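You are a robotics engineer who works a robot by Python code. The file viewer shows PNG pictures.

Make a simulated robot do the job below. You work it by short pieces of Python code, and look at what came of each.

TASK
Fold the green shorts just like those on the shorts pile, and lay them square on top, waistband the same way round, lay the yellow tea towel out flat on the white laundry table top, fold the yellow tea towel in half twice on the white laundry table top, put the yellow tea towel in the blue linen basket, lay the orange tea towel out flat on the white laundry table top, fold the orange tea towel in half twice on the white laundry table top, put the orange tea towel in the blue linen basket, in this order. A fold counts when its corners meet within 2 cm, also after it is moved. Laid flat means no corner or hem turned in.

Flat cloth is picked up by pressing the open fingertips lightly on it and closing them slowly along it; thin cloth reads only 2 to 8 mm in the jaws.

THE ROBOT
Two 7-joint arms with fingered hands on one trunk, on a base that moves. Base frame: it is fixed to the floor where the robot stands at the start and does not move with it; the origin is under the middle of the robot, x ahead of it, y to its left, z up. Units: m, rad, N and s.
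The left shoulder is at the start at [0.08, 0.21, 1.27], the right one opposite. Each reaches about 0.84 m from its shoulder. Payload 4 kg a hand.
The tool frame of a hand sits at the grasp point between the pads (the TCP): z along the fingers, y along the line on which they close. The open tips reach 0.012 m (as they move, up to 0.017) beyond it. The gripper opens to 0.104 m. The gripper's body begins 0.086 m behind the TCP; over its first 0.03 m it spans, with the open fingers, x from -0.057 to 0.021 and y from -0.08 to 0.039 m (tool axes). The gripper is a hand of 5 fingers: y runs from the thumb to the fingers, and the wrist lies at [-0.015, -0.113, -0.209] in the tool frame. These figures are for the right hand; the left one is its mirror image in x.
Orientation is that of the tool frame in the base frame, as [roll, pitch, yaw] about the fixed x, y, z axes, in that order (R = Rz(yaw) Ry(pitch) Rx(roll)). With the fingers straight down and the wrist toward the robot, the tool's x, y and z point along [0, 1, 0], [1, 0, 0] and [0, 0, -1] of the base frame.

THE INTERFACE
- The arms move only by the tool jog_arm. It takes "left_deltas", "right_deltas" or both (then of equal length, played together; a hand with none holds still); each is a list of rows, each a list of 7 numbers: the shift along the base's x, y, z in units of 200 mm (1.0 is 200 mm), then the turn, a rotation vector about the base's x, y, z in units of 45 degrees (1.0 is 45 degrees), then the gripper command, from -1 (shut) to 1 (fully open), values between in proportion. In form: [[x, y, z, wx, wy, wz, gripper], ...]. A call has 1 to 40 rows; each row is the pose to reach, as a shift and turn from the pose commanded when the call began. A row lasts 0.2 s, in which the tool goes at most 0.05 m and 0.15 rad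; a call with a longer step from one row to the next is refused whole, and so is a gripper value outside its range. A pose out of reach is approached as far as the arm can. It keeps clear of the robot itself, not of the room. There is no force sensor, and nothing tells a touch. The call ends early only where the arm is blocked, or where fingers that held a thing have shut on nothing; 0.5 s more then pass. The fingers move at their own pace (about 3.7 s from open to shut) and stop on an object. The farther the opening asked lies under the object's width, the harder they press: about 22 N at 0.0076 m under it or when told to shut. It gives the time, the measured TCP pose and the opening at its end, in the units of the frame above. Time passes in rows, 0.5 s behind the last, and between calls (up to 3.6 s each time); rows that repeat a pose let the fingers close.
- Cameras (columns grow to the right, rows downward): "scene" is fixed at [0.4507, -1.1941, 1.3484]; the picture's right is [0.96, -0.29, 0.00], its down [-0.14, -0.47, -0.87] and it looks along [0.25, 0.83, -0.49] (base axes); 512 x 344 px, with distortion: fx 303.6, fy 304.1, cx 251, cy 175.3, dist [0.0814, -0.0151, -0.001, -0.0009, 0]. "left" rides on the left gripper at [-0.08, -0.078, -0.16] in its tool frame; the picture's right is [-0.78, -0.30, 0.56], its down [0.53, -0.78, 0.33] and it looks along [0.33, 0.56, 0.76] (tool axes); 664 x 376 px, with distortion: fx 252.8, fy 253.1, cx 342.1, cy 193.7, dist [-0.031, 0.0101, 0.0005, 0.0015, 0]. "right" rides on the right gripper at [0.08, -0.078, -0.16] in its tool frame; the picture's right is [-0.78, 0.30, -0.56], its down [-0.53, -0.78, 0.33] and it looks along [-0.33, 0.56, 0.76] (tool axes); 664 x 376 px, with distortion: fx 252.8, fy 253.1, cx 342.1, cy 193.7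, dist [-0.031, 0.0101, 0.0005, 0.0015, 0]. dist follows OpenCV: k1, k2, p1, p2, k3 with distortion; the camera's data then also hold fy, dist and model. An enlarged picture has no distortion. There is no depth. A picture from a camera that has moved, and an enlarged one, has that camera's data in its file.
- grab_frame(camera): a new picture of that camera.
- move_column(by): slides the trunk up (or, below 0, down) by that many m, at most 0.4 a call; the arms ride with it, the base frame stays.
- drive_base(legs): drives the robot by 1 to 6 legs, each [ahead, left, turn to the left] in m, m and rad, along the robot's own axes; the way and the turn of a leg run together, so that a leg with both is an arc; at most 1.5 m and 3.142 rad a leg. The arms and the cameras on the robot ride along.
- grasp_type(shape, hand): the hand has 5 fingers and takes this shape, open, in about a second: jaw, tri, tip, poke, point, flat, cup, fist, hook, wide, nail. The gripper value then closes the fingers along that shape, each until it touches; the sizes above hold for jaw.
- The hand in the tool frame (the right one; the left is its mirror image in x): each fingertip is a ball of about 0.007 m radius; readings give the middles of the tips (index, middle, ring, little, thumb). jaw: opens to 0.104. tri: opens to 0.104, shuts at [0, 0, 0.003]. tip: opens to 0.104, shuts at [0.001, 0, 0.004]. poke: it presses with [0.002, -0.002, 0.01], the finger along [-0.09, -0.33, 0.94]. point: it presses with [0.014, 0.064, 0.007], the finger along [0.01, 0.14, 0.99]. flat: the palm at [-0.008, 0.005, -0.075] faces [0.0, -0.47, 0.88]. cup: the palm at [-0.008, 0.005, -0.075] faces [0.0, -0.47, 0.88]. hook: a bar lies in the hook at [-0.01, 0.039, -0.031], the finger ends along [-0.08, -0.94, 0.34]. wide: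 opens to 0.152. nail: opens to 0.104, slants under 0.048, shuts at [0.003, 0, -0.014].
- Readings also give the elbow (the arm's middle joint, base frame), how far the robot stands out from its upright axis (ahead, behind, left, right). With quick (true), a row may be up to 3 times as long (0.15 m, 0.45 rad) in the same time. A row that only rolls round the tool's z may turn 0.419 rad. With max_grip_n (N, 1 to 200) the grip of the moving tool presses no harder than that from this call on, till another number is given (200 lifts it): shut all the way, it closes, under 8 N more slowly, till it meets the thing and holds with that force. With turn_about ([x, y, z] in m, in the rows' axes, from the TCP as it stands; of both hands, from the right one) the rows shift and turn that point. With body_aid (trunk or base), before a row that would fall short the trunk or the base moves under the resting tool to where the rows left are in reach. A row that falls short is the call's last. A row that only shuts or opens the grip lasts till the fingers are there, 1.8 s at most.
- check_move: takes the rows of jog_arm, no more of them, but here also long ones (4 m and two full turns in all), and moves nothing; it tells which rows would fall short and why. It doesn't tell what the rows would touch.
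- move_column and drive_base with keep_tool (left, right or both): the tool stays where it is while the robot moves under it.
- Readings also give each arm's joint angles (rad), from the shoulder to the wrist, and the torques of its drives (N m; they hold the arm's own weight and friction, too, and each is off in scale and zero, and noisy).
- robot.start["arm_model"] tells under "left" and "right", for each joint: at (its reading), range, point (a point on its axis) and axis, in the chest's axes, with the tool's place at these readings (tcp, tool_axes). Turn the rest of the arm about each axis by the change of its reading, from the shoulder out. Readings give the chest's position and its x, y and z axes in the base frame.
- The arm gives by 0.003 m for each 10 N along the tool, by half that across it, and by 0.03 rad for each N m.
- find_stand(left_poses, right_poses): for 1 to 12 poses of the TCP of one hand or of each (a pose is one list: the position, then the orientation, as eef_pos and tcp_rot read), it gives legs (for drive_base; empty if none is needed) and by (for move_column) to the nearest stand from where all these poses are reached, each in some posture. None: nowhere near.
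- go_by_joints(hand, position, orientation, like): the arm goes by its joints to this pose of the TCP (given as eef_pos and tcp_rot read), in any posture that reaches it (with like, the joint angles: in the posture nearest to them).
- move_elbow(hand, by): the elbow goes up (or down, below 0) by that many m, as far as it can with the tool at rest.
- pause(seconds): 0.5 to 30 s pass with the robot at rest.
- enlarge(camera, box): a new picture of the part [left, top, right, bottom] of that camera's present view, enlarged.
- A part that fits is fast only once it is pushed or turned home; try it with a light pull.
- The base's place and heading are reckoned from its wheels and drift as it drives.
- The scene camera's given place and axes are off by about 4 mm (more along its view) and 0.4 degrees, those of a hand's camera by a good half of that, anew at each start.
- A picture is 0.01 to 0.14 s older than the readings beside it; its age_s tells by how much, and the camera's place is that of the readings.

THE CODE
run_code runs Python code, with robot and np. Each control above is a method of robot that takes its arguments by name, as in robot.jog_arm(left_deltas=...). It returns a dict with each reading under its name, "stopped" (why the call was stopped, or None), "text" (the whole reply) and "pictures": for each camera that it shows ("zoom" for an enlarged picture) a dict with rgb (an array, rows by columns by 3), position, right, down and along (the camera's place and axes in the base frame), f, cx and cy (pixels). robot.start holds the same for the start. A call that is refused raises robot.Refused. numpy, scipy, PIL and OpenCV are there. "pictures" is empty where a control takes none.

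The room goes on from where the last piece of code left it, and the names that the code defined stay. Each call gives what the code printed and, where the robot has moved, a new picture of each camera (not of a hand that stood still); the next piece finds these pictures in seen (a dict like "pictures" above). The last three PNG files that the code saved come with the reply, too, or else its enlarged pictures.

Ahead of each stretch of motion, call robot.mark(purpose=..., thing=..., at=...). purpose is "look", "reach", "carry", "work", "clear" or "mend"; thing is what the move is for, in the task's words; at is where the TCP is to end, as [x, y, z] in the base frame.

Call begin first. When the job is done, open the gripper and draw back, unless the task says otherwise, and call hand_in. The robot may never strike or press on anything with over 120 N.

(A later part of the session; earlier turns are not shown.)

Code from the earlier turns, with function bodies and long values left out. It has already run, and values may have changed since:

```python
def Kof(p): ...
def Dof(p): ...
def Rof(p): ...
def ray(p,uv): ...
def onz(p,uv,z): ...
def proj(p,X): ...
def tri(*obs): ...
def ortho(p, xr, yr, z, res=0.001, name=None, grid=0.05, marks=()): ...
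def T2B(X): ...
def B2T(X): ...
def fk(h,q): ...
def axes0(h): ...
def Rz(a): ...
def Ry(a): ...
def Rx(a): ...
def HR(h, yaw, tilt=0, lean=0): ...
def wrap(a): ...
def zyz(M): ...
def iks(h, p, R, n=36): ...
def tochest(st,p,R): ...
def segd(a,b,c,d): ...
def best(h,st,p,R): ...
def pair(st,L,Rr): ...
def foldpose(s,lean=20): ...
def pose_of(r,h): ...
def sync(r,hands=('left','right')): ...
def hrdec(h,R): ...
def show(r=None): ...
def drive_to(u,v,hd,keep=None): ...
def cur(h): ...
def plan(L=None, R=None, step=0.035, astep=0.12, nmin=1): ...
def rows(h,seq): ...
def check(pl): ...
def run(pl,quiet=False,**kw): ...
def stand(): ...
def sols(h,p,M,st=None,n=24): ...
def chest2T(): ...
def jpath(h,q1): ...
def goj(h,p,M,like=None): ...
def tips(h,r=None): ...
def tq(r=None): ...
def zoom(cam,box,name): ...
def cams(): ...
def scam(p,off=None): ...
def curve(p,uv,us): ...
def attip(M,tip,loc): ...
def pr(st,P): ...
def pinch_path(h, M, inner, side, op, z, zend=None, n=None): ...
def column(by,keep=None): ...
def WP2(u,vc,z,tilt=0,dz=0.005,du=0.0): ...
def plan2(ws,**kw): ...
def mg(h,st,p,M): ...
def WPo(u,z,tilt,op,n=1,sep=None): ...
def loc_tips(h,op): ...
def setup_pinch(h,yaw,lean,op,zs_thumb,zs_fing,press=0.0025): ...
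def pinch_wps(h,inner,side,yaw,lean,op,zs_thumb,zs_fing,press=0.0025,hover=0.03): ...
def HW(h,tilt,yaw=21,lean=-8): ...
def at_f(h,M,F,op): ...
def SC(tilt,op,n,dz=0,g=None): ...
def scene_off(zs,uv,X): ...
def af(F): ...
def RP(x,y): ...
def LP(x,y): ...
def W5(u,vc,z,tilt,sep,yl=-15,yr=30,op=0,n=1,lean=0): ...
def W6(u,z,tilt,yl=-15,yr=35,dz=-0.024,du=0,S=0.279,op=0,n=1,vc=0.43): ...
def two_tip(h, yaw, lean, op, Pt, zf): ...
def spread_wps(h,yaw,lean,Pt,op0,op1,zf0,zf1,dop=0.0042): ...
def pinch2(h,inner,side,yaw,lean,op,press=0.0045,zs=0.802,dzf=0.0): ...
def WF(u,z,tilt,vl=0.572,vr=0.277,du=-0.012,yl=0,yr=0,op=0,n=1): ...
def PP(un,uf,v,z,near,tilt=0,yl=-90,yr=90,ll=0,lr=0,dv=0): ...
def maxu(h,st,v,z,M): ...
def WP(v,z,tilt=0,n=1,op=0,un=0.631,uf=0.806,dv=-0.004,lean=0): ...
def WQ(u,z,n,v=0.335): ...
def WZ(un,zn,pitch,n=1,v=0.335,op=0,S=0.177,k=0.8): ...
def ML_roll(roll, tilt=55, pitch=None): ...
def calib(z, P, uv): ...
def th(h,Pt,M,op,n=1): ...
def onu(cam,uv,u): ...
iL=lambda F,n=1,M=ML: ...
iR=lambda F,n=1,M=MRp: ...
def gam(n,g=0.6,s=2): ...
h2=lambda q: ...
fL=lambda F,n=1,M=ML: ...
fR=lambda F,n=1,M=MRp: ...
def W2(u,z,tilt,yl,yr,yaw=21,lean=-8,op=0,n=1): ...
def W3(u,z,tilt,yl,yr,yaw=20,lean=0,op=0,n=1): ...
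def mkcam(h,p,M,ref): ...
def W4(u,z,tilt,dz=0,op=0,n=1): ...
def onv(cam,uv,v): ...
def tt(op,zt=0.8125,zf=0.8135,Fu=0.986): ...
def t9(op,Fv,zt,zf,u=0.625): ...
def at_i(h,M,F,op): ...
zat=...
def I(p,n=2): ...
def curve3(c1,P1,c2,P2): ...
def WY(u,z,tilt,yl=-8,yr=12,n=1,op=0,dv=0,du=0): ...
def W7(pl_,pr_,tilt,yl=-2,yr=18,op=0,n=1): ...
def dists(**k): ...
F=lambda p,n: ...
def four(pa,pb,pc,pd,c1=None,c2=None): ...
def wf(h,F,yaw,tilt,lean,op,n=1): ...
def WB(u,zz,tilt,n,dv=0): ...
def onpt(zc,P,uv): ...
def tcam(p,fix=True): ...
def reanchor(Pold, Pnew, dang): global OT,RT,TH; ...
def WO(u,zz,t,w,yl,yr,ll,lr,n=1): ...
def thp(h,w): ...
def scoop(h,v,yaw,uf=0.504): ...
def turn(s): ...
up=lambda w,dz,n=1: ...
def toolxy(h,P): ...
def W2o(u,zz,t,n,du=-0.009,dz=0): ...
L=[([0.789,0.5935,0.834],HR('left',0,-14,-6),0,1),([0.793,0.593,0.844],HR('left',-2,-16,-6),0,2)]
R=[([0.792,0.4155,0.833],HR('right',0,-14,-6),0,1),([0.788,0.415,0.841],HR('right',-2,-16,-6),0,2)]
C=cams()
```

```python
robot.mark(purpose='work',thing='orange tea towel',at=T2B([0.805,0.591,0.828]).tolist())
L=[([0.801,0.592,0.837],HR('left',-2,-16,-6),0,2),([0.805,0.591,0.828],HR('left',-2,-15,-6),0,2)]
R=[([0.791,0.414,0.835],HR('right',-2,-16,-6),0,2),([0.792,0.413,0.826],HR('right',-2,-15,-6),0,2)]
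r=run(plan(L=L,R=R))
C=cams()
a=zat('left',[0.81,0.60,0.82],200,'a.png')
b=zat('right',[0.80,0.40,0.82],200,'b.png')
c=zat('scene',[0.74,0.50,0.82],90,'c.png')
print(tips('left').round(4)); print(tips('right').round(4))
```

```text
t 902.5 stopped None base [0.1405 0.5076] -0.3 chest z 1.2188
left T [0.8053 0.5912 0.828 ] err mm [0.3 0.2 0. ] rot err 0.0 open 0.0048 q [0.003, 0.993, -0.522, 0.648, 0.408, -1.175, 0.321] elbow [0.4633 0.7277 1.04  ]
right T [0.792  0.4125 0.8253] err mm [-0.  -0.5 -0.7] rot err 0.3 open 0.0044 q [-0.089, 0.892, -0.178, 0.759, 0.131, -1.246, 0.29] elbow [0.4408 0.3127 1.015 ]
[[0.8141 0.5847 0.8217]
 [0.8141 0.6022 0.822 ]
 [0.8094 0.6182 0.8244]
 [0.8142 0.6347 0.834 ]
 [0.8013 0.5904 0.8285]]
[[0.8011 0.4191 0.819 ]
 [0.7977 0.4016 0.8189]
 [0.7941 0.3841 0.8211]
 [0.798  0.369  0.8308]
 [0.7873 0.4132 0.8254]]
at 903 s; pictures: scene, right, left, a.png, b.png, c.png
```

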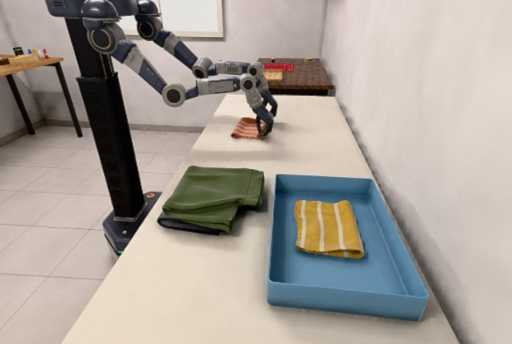

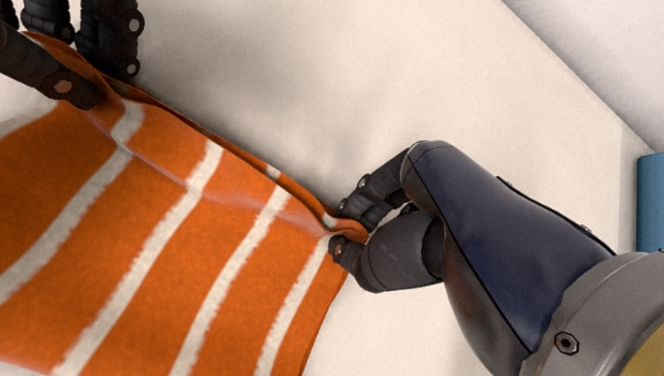

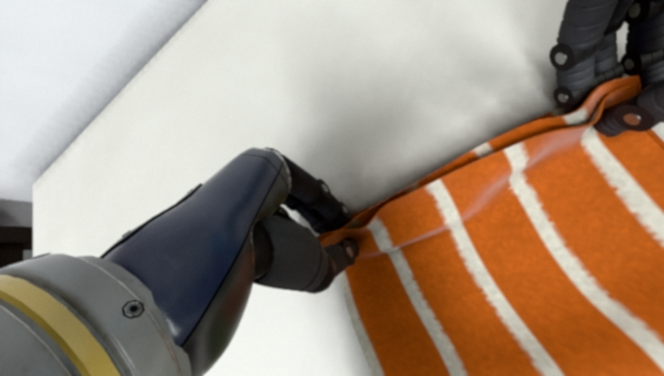

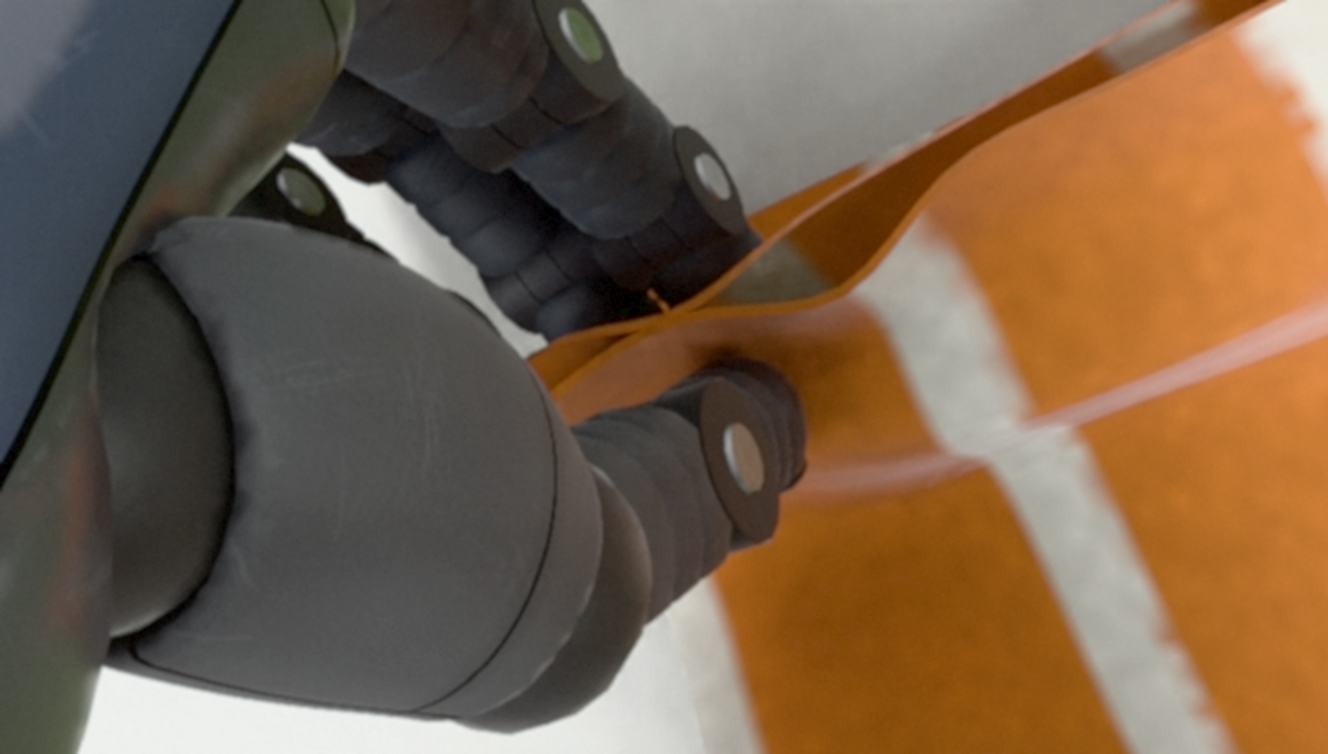

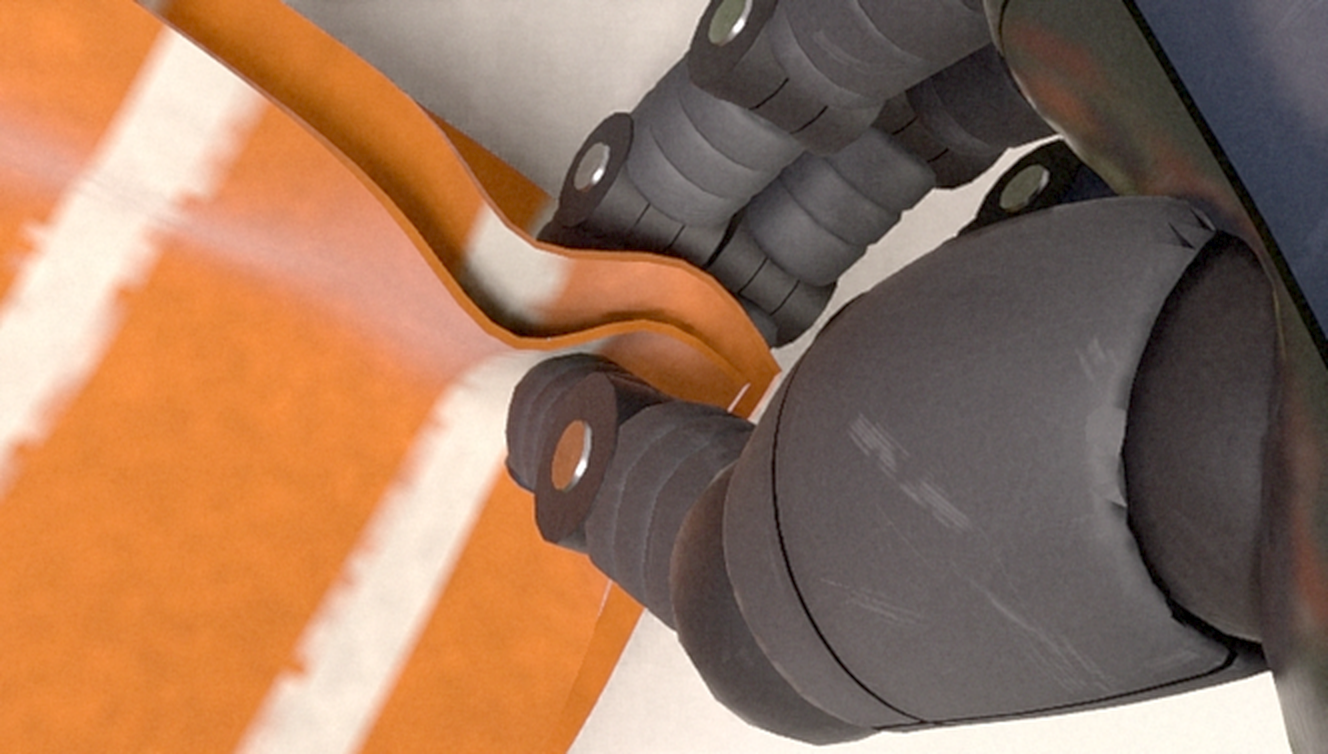

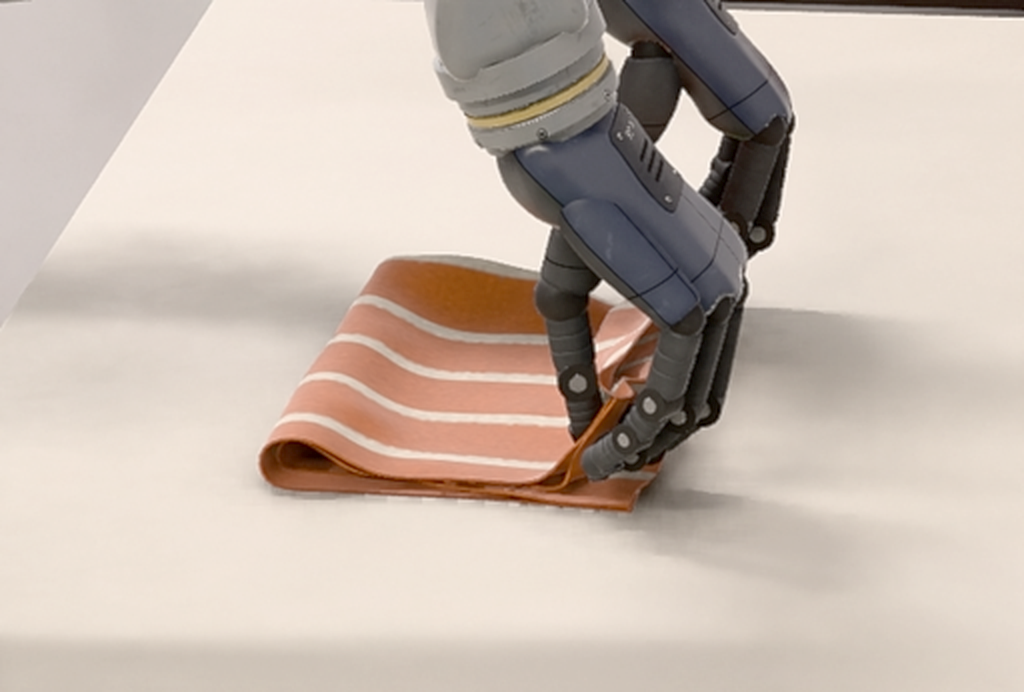

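```python
print(c['rgb'].shape, a['rgb'].shape)
z=zat('scene',[0.78,0.40,0.82],50,'c.png'); print(z['rgb'].shape)
ortho(C['left'],(0.62,0.88),(0.34,0.66),0.808,0.0004,'a.png',0.02)
ortho(C['right'],(0.62,0.88),(0.34,0.66),0.808,0.0004,'b.png',0.02);
```

```text
(346, 512, 3) (377, 664, 3)
(346, 512, 3)
at 903 s; pictures: c.png, a.png, b.png
```

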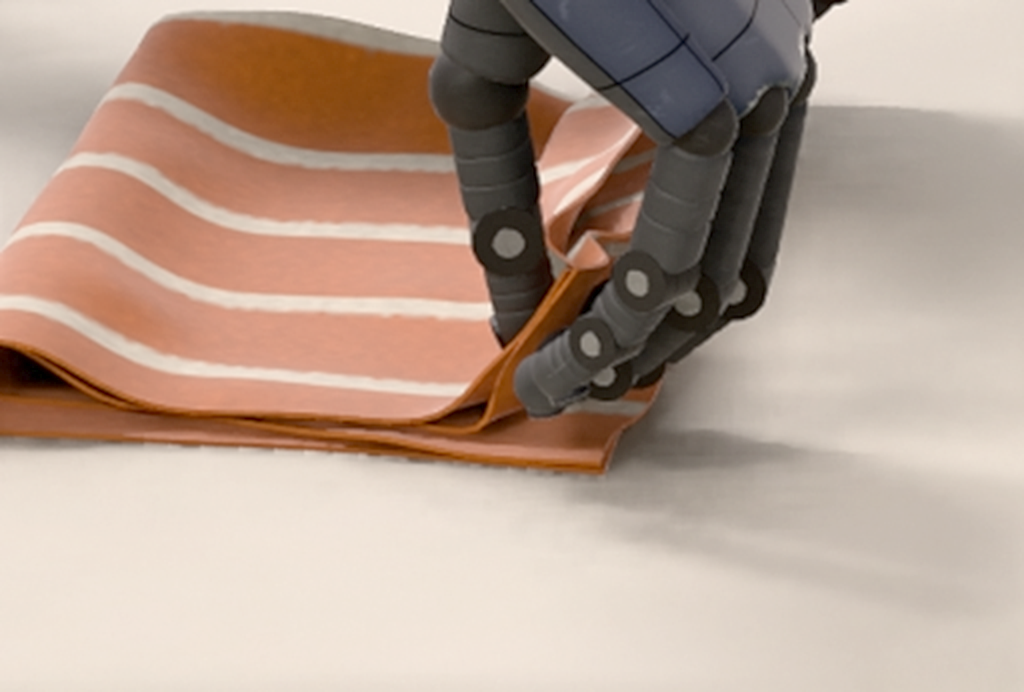

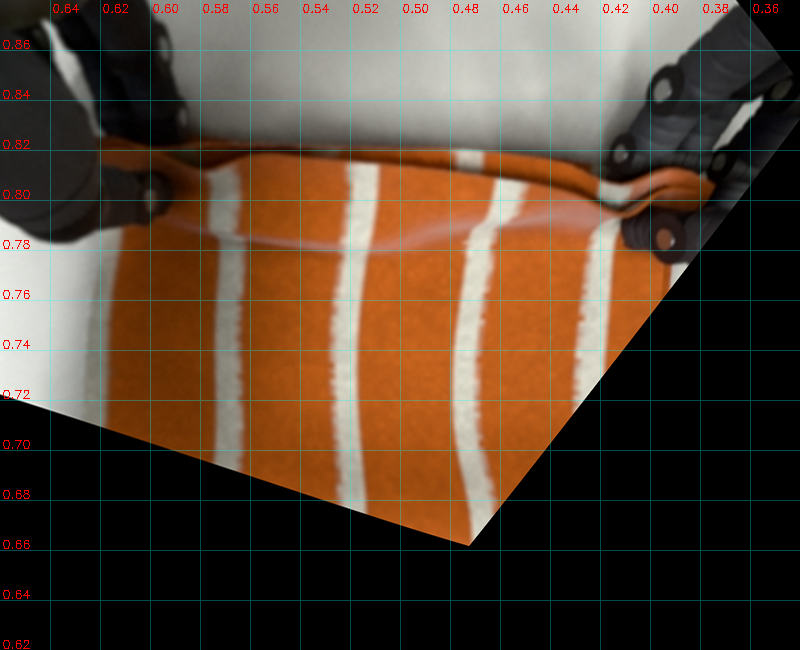

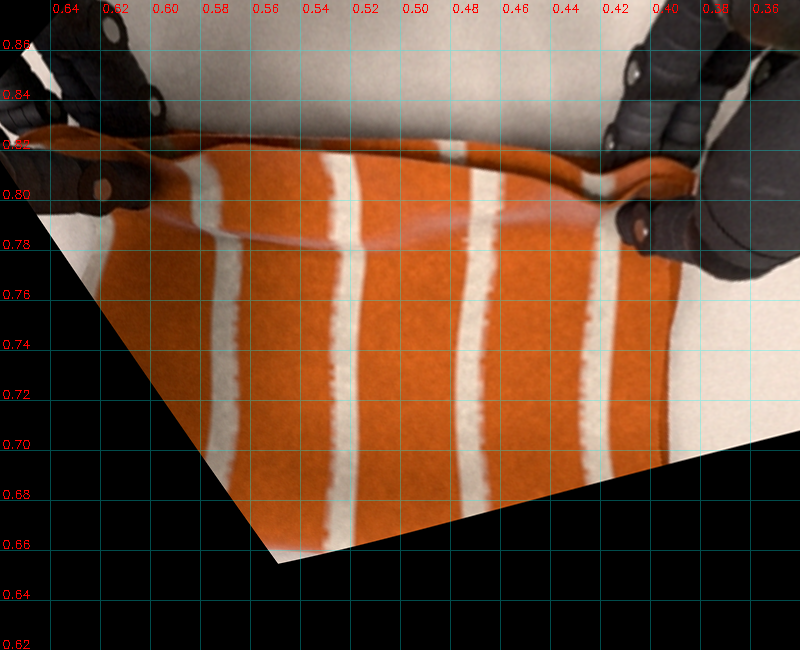

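```python
print(loc_tips('left',0),loc_tips('right',0))
tl=np.array([0.8013,0.5904]); tr=np.array([0.7873,0.4132])
def rel(h,t):
    return [th(h,[t[0],t[1],0.8205],HR(h,-2,-6,-5),0.008,3),th(h,[t[0],t[1],0.817],HR(h,-2,1,-3),0.020,3),th(h,[t[0],t[1],0.8155],HR(h,-2,9,-1),0.047,5),th(h,[t[0],t[1],0.845],HR(h,-2,11,0),0.047,2)]
L=rel('left',tl); R=rel('right',tr)
for h,W in(('left',L),('right',R)):
    for w in W: print(h,(w[0]+loc_tips(h,w[2])@w[1].T).round(4).tolist())
pl=plan(L=L,R=R); print(check(pl)['text'][:200])
```

```text
[[-0.006   0.0075  0.004 ]
 [ 0.0105  0.0075  0.0044]
 [ 0.0265  0.0085 -0.0005]
 [ 0.     -0.0075  0.0029]] [[ 0.006   0.0075  0.004 ]
 [-0.0105  0.0075  0.0044]
 [-0.0265  0.0085 -0.0005]
 [ 0.     -0.0075  0.0029]]
left [[0.8239, 0.5835, 0.8175], [0.8243, 0.5999, 0.8157], [0.8262, 0.6162, 0.8191], [0.8013, 0.5904, 0.8205]]
left [[0.8361, 0.5831, 0.8168], [0.8367, 0.5996, 0.8156], [0.8382, 0.6158, 0.8196], [0.8013, 0.5904, 0.817]]
left [[0.8624, 0.5822, 0.8242], [0.8631, 0.5987, 0.8235], [0.864, 0.6148, 0.8283], [0.8013, 0.5904, 0.8155]]
left [[0.8621, 0.5823, 0.8558], [0.8628, 0.5988, 0.8554], [0.8634, 0.6147, 0.8604], [0.8013, 0.5904, 0.845]]
right [[0.8103, 0.4185, 0.8175], [0.8095, 0.4021, 0.8157], [0.8103, 0.3857, 0.8191], [0.7873, 0.4132, 0.8205]]
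right [[0.8225, 0.418, 0.8168], [0.8219, 0.4016, 0.8156], [0.8223, 0.3853, 0.8196], [0.7873, 0.4132, 0.817]]
right [[0.8489, 0.4171, 0.8242], [0.8484, 0.4006, 0.8235], [0.8481, 0.3845, 0.8283], [0.7873, 0.4132, 0.8155]]
right [[0.8485, 0.4171, 0.8558], [0.848, 0.4006, 0.8554], [0.8475, 0.3846, 0.8604], [0.7873, 0.4132, 0.845]]
13 rows: every row is in reach
left fingertips at the last pose, as now bent (base frame): [[0.994, 0.18, 0.852], [1.0, 0.195, 0.853], [1.003, 0.213, 0.854], [1.009, 0.226, 0.867], [0.983, 0.19, 0.852]]
right fingertips at the last pose, as now bent (base frame): [[0.912, 0.034, 0.852], [0.902, 0.021, 0.852], [0.891, 0.007, 0.854], [0.885, -0.005, 0.866], [0.897, 0.036, 0.852]]
every row is in reach
left fingertips at the last pose, as now bent (base frame): [[0.994, 0.18, 0.852], [1.0, 0.195, 0.853], [1.003, 0.213, 0.854], [1.009, 0.226, 0.867], [0.983, 0.19, 0.852]]
right
at 903 s; pictures: scene
```

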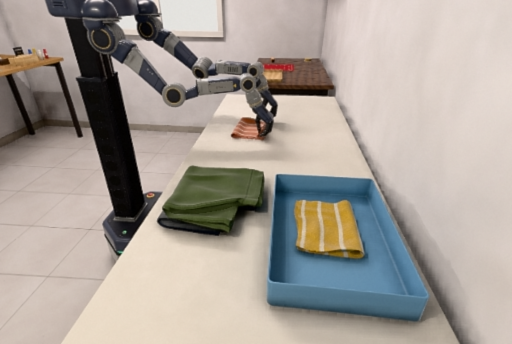

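```python
robot.mark(purpose='clear',thing='orange tea towel',at=T2B([0.80,0.63,0.96]).tolist())
def rel(h,t):
    return [th(h,[t[0],t[1],0.8215],HR(h,-2,-6,-5),0.008,3),th(h,[t[0],t[1],0.818],HR(h,-2,1,-3),0.020,3),th(h,[t[0],t[1],0.816],HR(h,-2,9,-1),0.047,5),th(h,[t[0],t[1],0.845],HR(h,-2,11,0),0.047,2)]
L=rel('left',tl)+[([0.79,0.635,0.95],HR('left',0,8,0),0.04,3)]
R=rel('right',tr)+[([0.80,0.375,0.95],HR('right',6,8,0),0.04,3)]
r=run(plan(L=L,R=R))
C=cams()
z2=zat('right',[0.81,0.395,0.81],110,'b.png')
z=zat('left',[0.81,0.395,0.81],90,'a.png')
c=zat('scene',[0.74,0.50,0.82],80,'c.png')
```

```text
t 906.4 stopped None base [0.1405 0.5076] -0.3 chest z 1.2191
left T [0.7893 0.6352 0.9497] err mm [-0.7  0.2 -0.3] rot err 0.3 open 0.0409 q [0.229, 0.778, -0.609, 1.393, 0.141, -1.3, 0.419] elbow [0.413  0.7728 0.994 ]
right T [0.7991 0.3743 0.9501] err mm [-0.9 -0.7  0.1] rot err 0.1 open 0.0398 q [0.03, 0.74, -0.225, 1.339, 0.089, -1.278, 0.101] elbow [0.4076 0.2866 0.985 ]
at 906 s; pictures: scene, right, left, b.png, a.png, c.png
```

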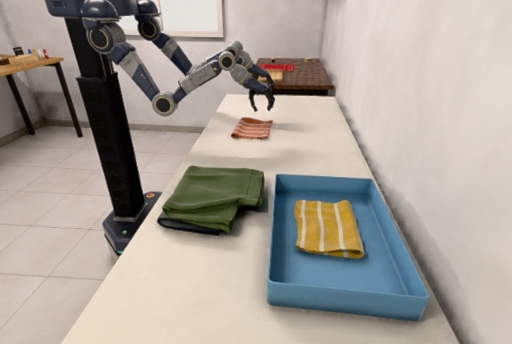

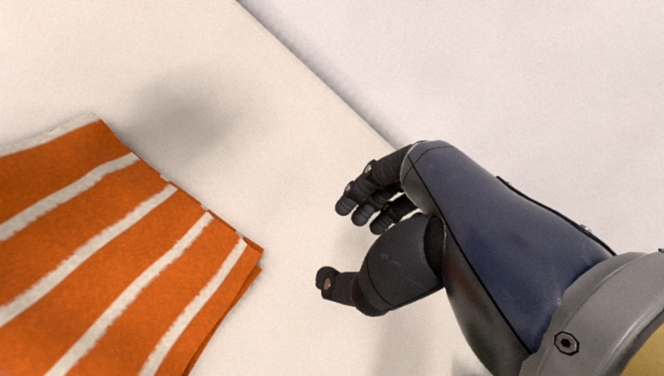

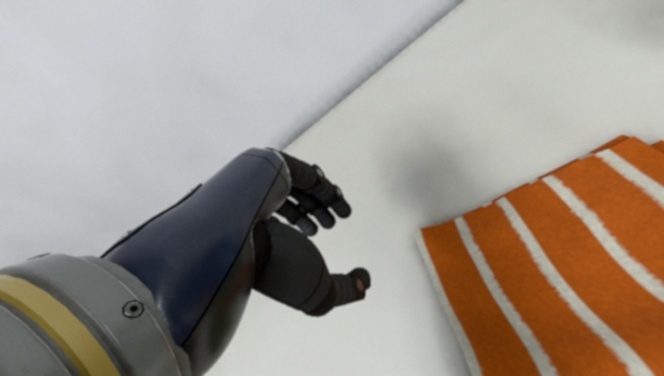

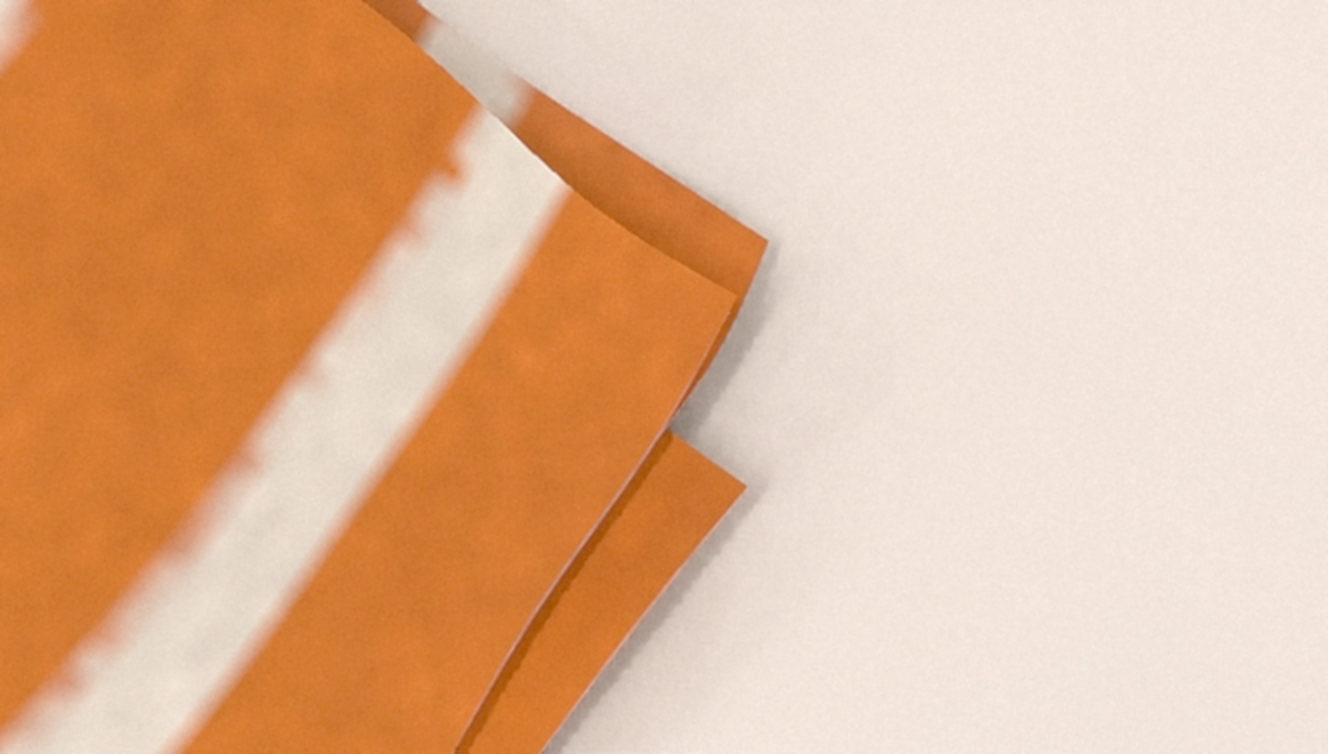

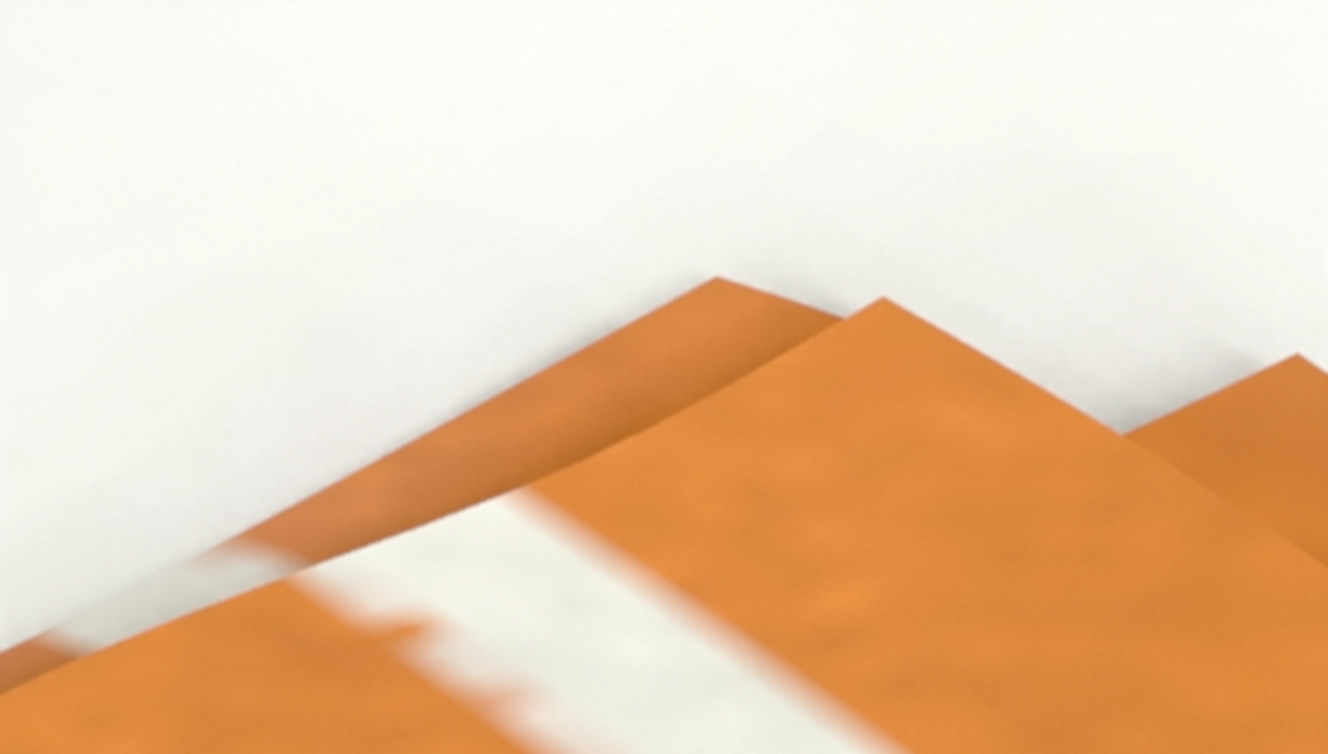

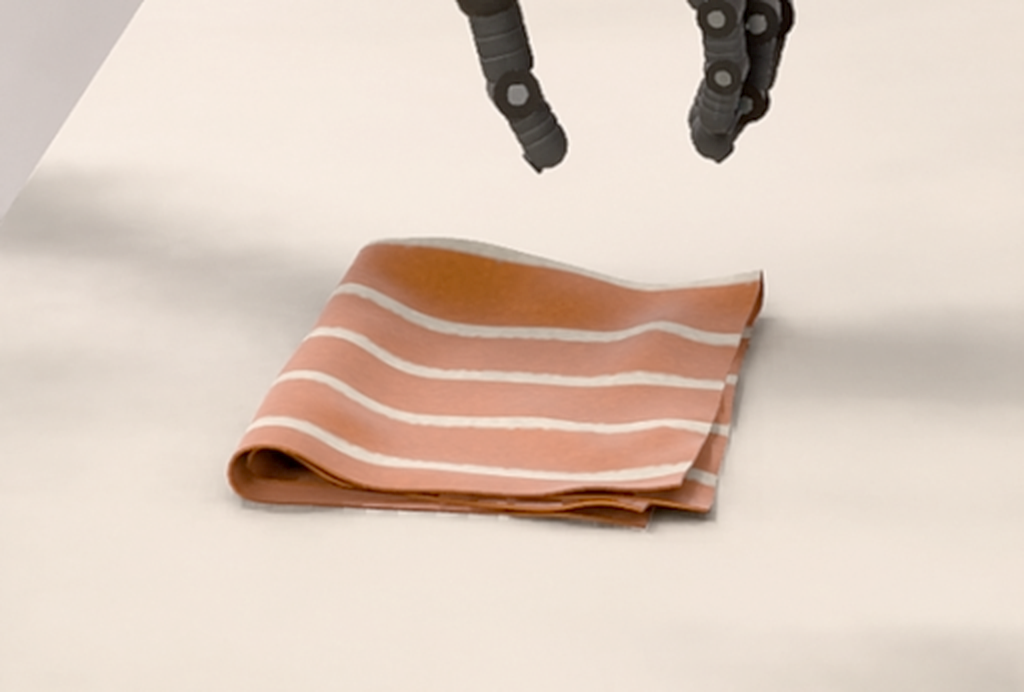

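```python
o=four(((736,295),(884,297)),((768,240),(716,276)),((746,487),(1297,353)),None)
y2=zat('right',[0.83,0.62,0.82],90,'b.png')
y=zat('left',[0.83,0.62,0.82],110,'a.png')
c=zat('scene',[0.81,0.40,0.81],30,'c.png')
```

```text
A [0.8203 0.3948 0.81  ] 0.0004
B [0.8312 0.3934 0.8006] 0.0004
C [0.8078 0.3827 0.8035] 0.0001
{'AB': (1.45, 1.1), 'AC': (1.85, 1.74), 'BC': (2.59, 2.57)}
at 906 s; pictures: b.png, a.png, c.png
```

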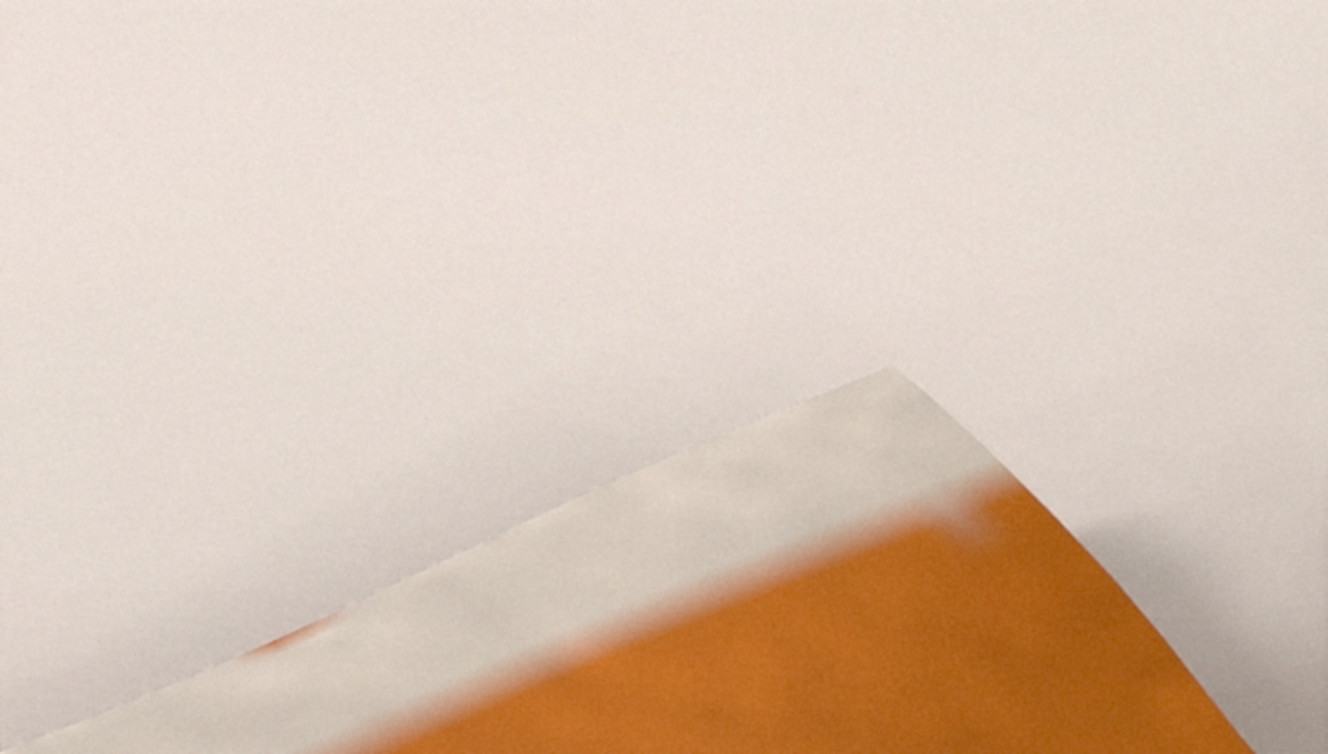

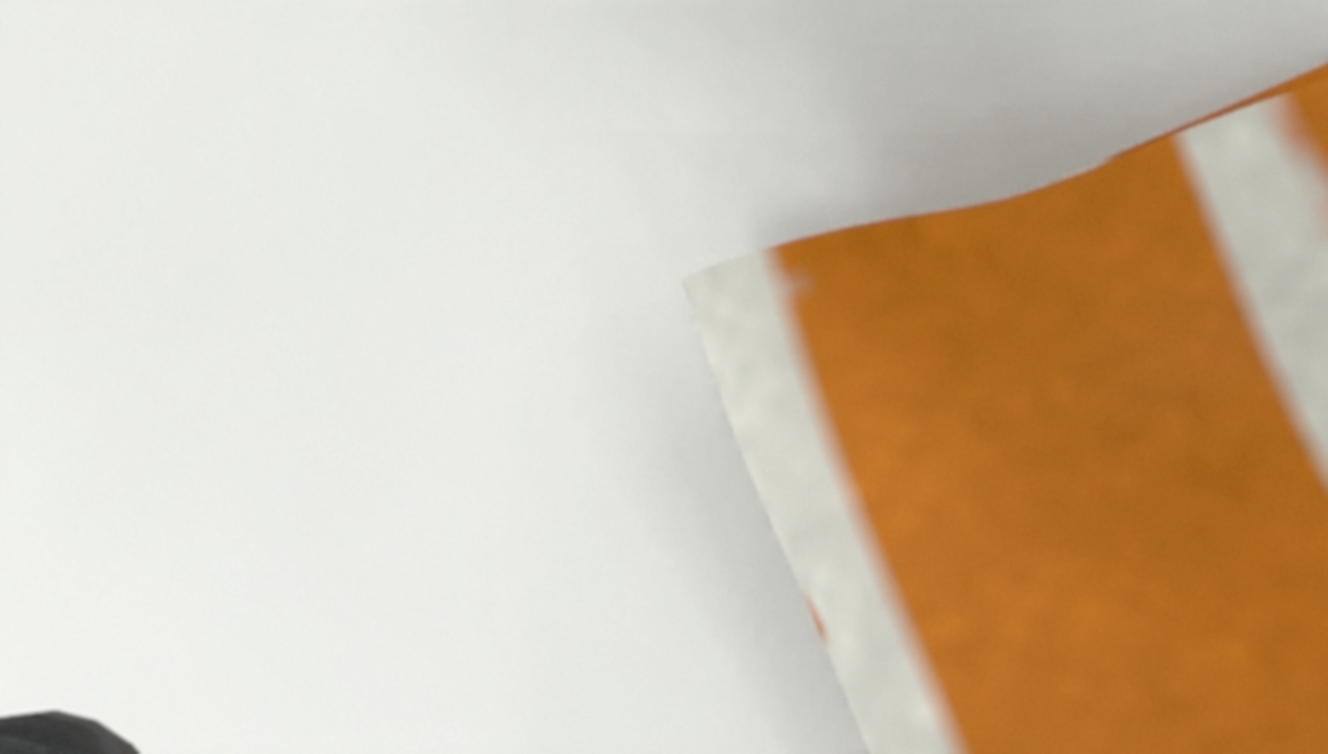

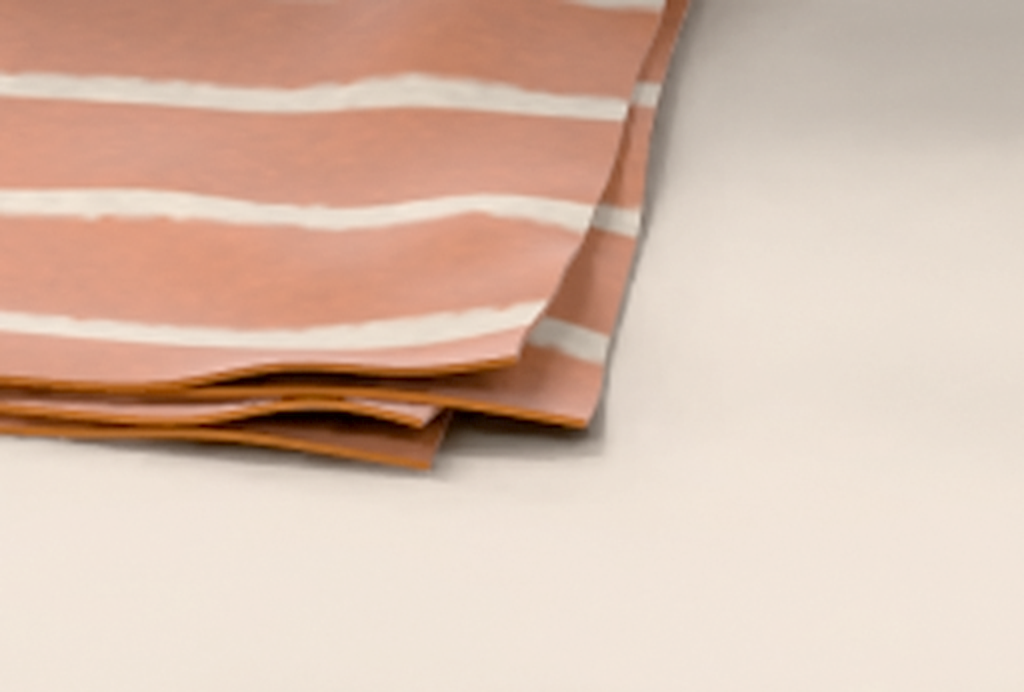

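```python
P,e=tri((y2,h2((890,367))),(y,h2((683,278)))); print('top tube end',P.round(4),e)
ortho(C['right'],(0.70,0.86),(0.34,0.50),0.802,0.0002,'b.png',0.01)
ortho(C['left'],(0.70,0.86),(0.34,0.66),0.803,0.0003,'a.png',0.01)
for op in (0.016,0.022,0.03): print(op,loc_tips('right',op).round(4).tolist())
c=zat('scene',[0.83,0.60,0.81],30,'c.png')
```

```text
top tube end [0.8377 0.6131 0.8244] [0.0006, 0.0006]
0.016 [[0.006, 0.0155, 0.004], [-0.0105, 0.0155, 0.0044], [-0.0265, 0.0165, -0.0005], [0.0, -0.0155, 0.0029]]
0.022 [[0.006, 0.0185, 0.004], [-0.0105, 0.0185, 0.0044], [-0.0265, 0.0195, -0.0005], [0.0, -0.0185, 0.0029]]
0.03 [[0.006, 0.0225, 0.004], [-0.0105, 0.0225, 0.0044], [-0.0265, 0.0235, -0.0005], [0.0, -0.0225, 0.0029]]
at 906 s; pictures: b.png, a.png, c.png
```

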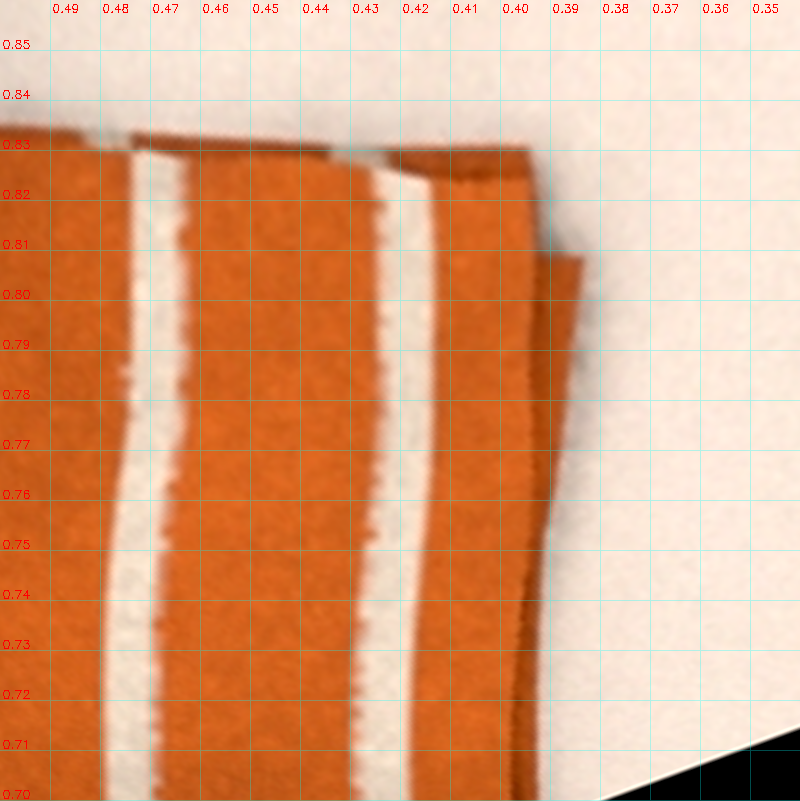

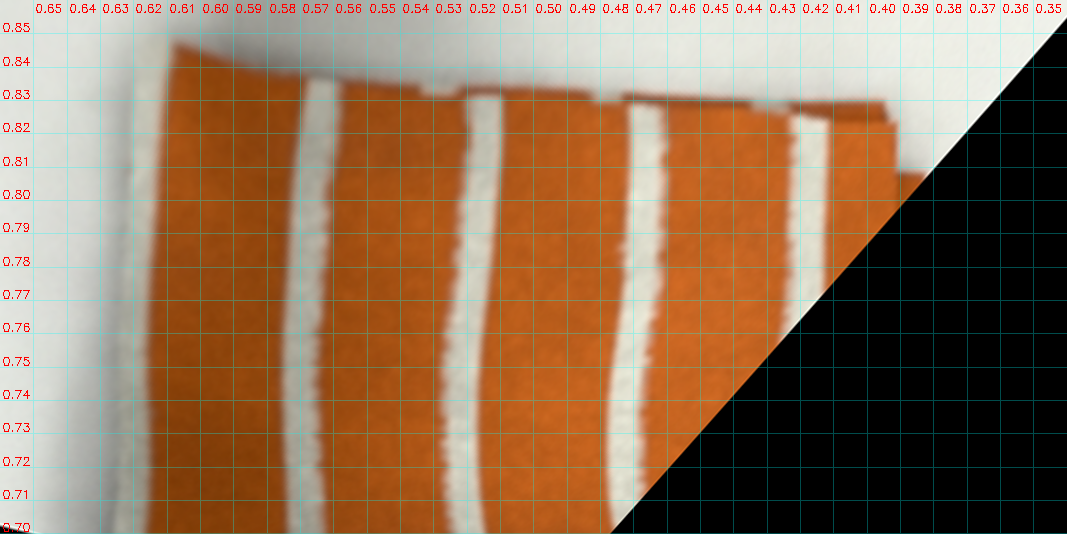

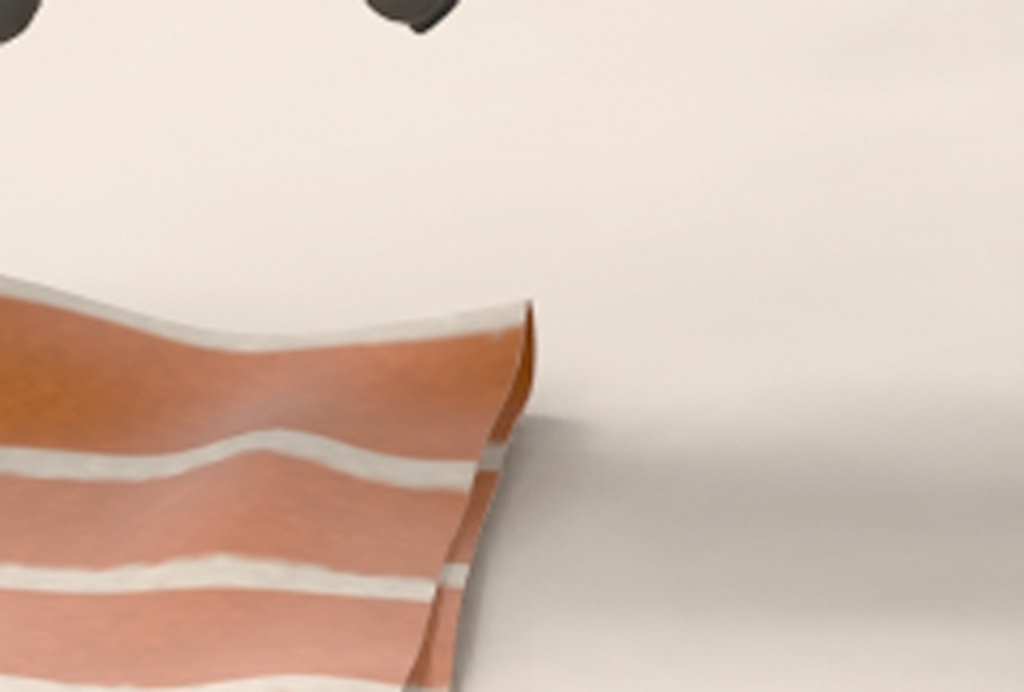

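```python
def two(h,Pt,yaw,op,dz,lean=5,n=1):
    # thumb centre at Pt, index centre dz higher
    lt=loc_tips(h,op); best=min(np.arange(-25,25,0.1),key=lambda t:abs((HR(h,yaw,t,lean)@(lt[0]-lt[3]))[2]-dz))
    return th(h,Pt,HR(h,yaw,best,lean),op,n)
w=two('right',[0.795,0.386,0.824],35,0.0294,-0.0015,6,4)
print((w[0]+loc_tips('right',w[2])@w[1].T).round(4))
w1=(w[0]+[0,0,0.04],w[1],w[2],3)
pl=plan(R=[w1,(w[0],w[1],w[2],2)]); r=check(pl)
robot.mark(purpose='mend',thing='orange tea towel',at=T2B(w[0]).tolist())
r=run(pl); print(tips('right').round(4))
C=cams()
z2=zat('right',[0.81,0.395,0.81],130,'b.png')
z=zat('left',[0.81,0.395,0.81],90,'a.png')
c=zat('scene',[0.81,0.40,0.81],30,'c.png')
```

```text
[[0.828  0.4163 0.8225]
 [0.8375 0.4028 0.8238]
 [0.8471 0.3907 0.8304]
 [0.795  0.386  0.824 ]]
7 rows: every row is in reach
right fingertips at the last pose, as now bent (base frame): [[0.918, 0.034, 0.822], [0.92, 0.017, 0.824], [0.924, 0.001, 0.83], [0.927, -0.012, 0.844], [0.864, 0.018, 0.824]]
t 908.4 stopped None base [0.1405 0.5076] -0.3 chest z 1.2191
left T [0.7896 0.6353 0.9496] err mm [-0.4  0.3 -0.4] rot err 0.3 open 0.0409 q [0.229, 0.78, -0.607, 1.391, 0.141, -1.302, 0.417] elbow [0.413  0.7728 0.994 ]
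right T [0.8128 0.3983 0.8261] err mm [-0.2 -0.7 -0.9] rot err 0.2 open 0.0292 q [0.042, 0.787, -0.283, 0.883, 0.414, -1.018, -0.524] elbow [0.4191 0.2831 0.994 ]
[[0.8271 0.4141 0.8209]
 [0.8374 0.402  0.8231]
 [0.8474 0.3879 0.8301]
 [0.856  0.3783 0.8437]
 [0.7938 0.3849 0.8224]]
at 908 s; pictures: scene, right, b.png, a.png, c.png
```

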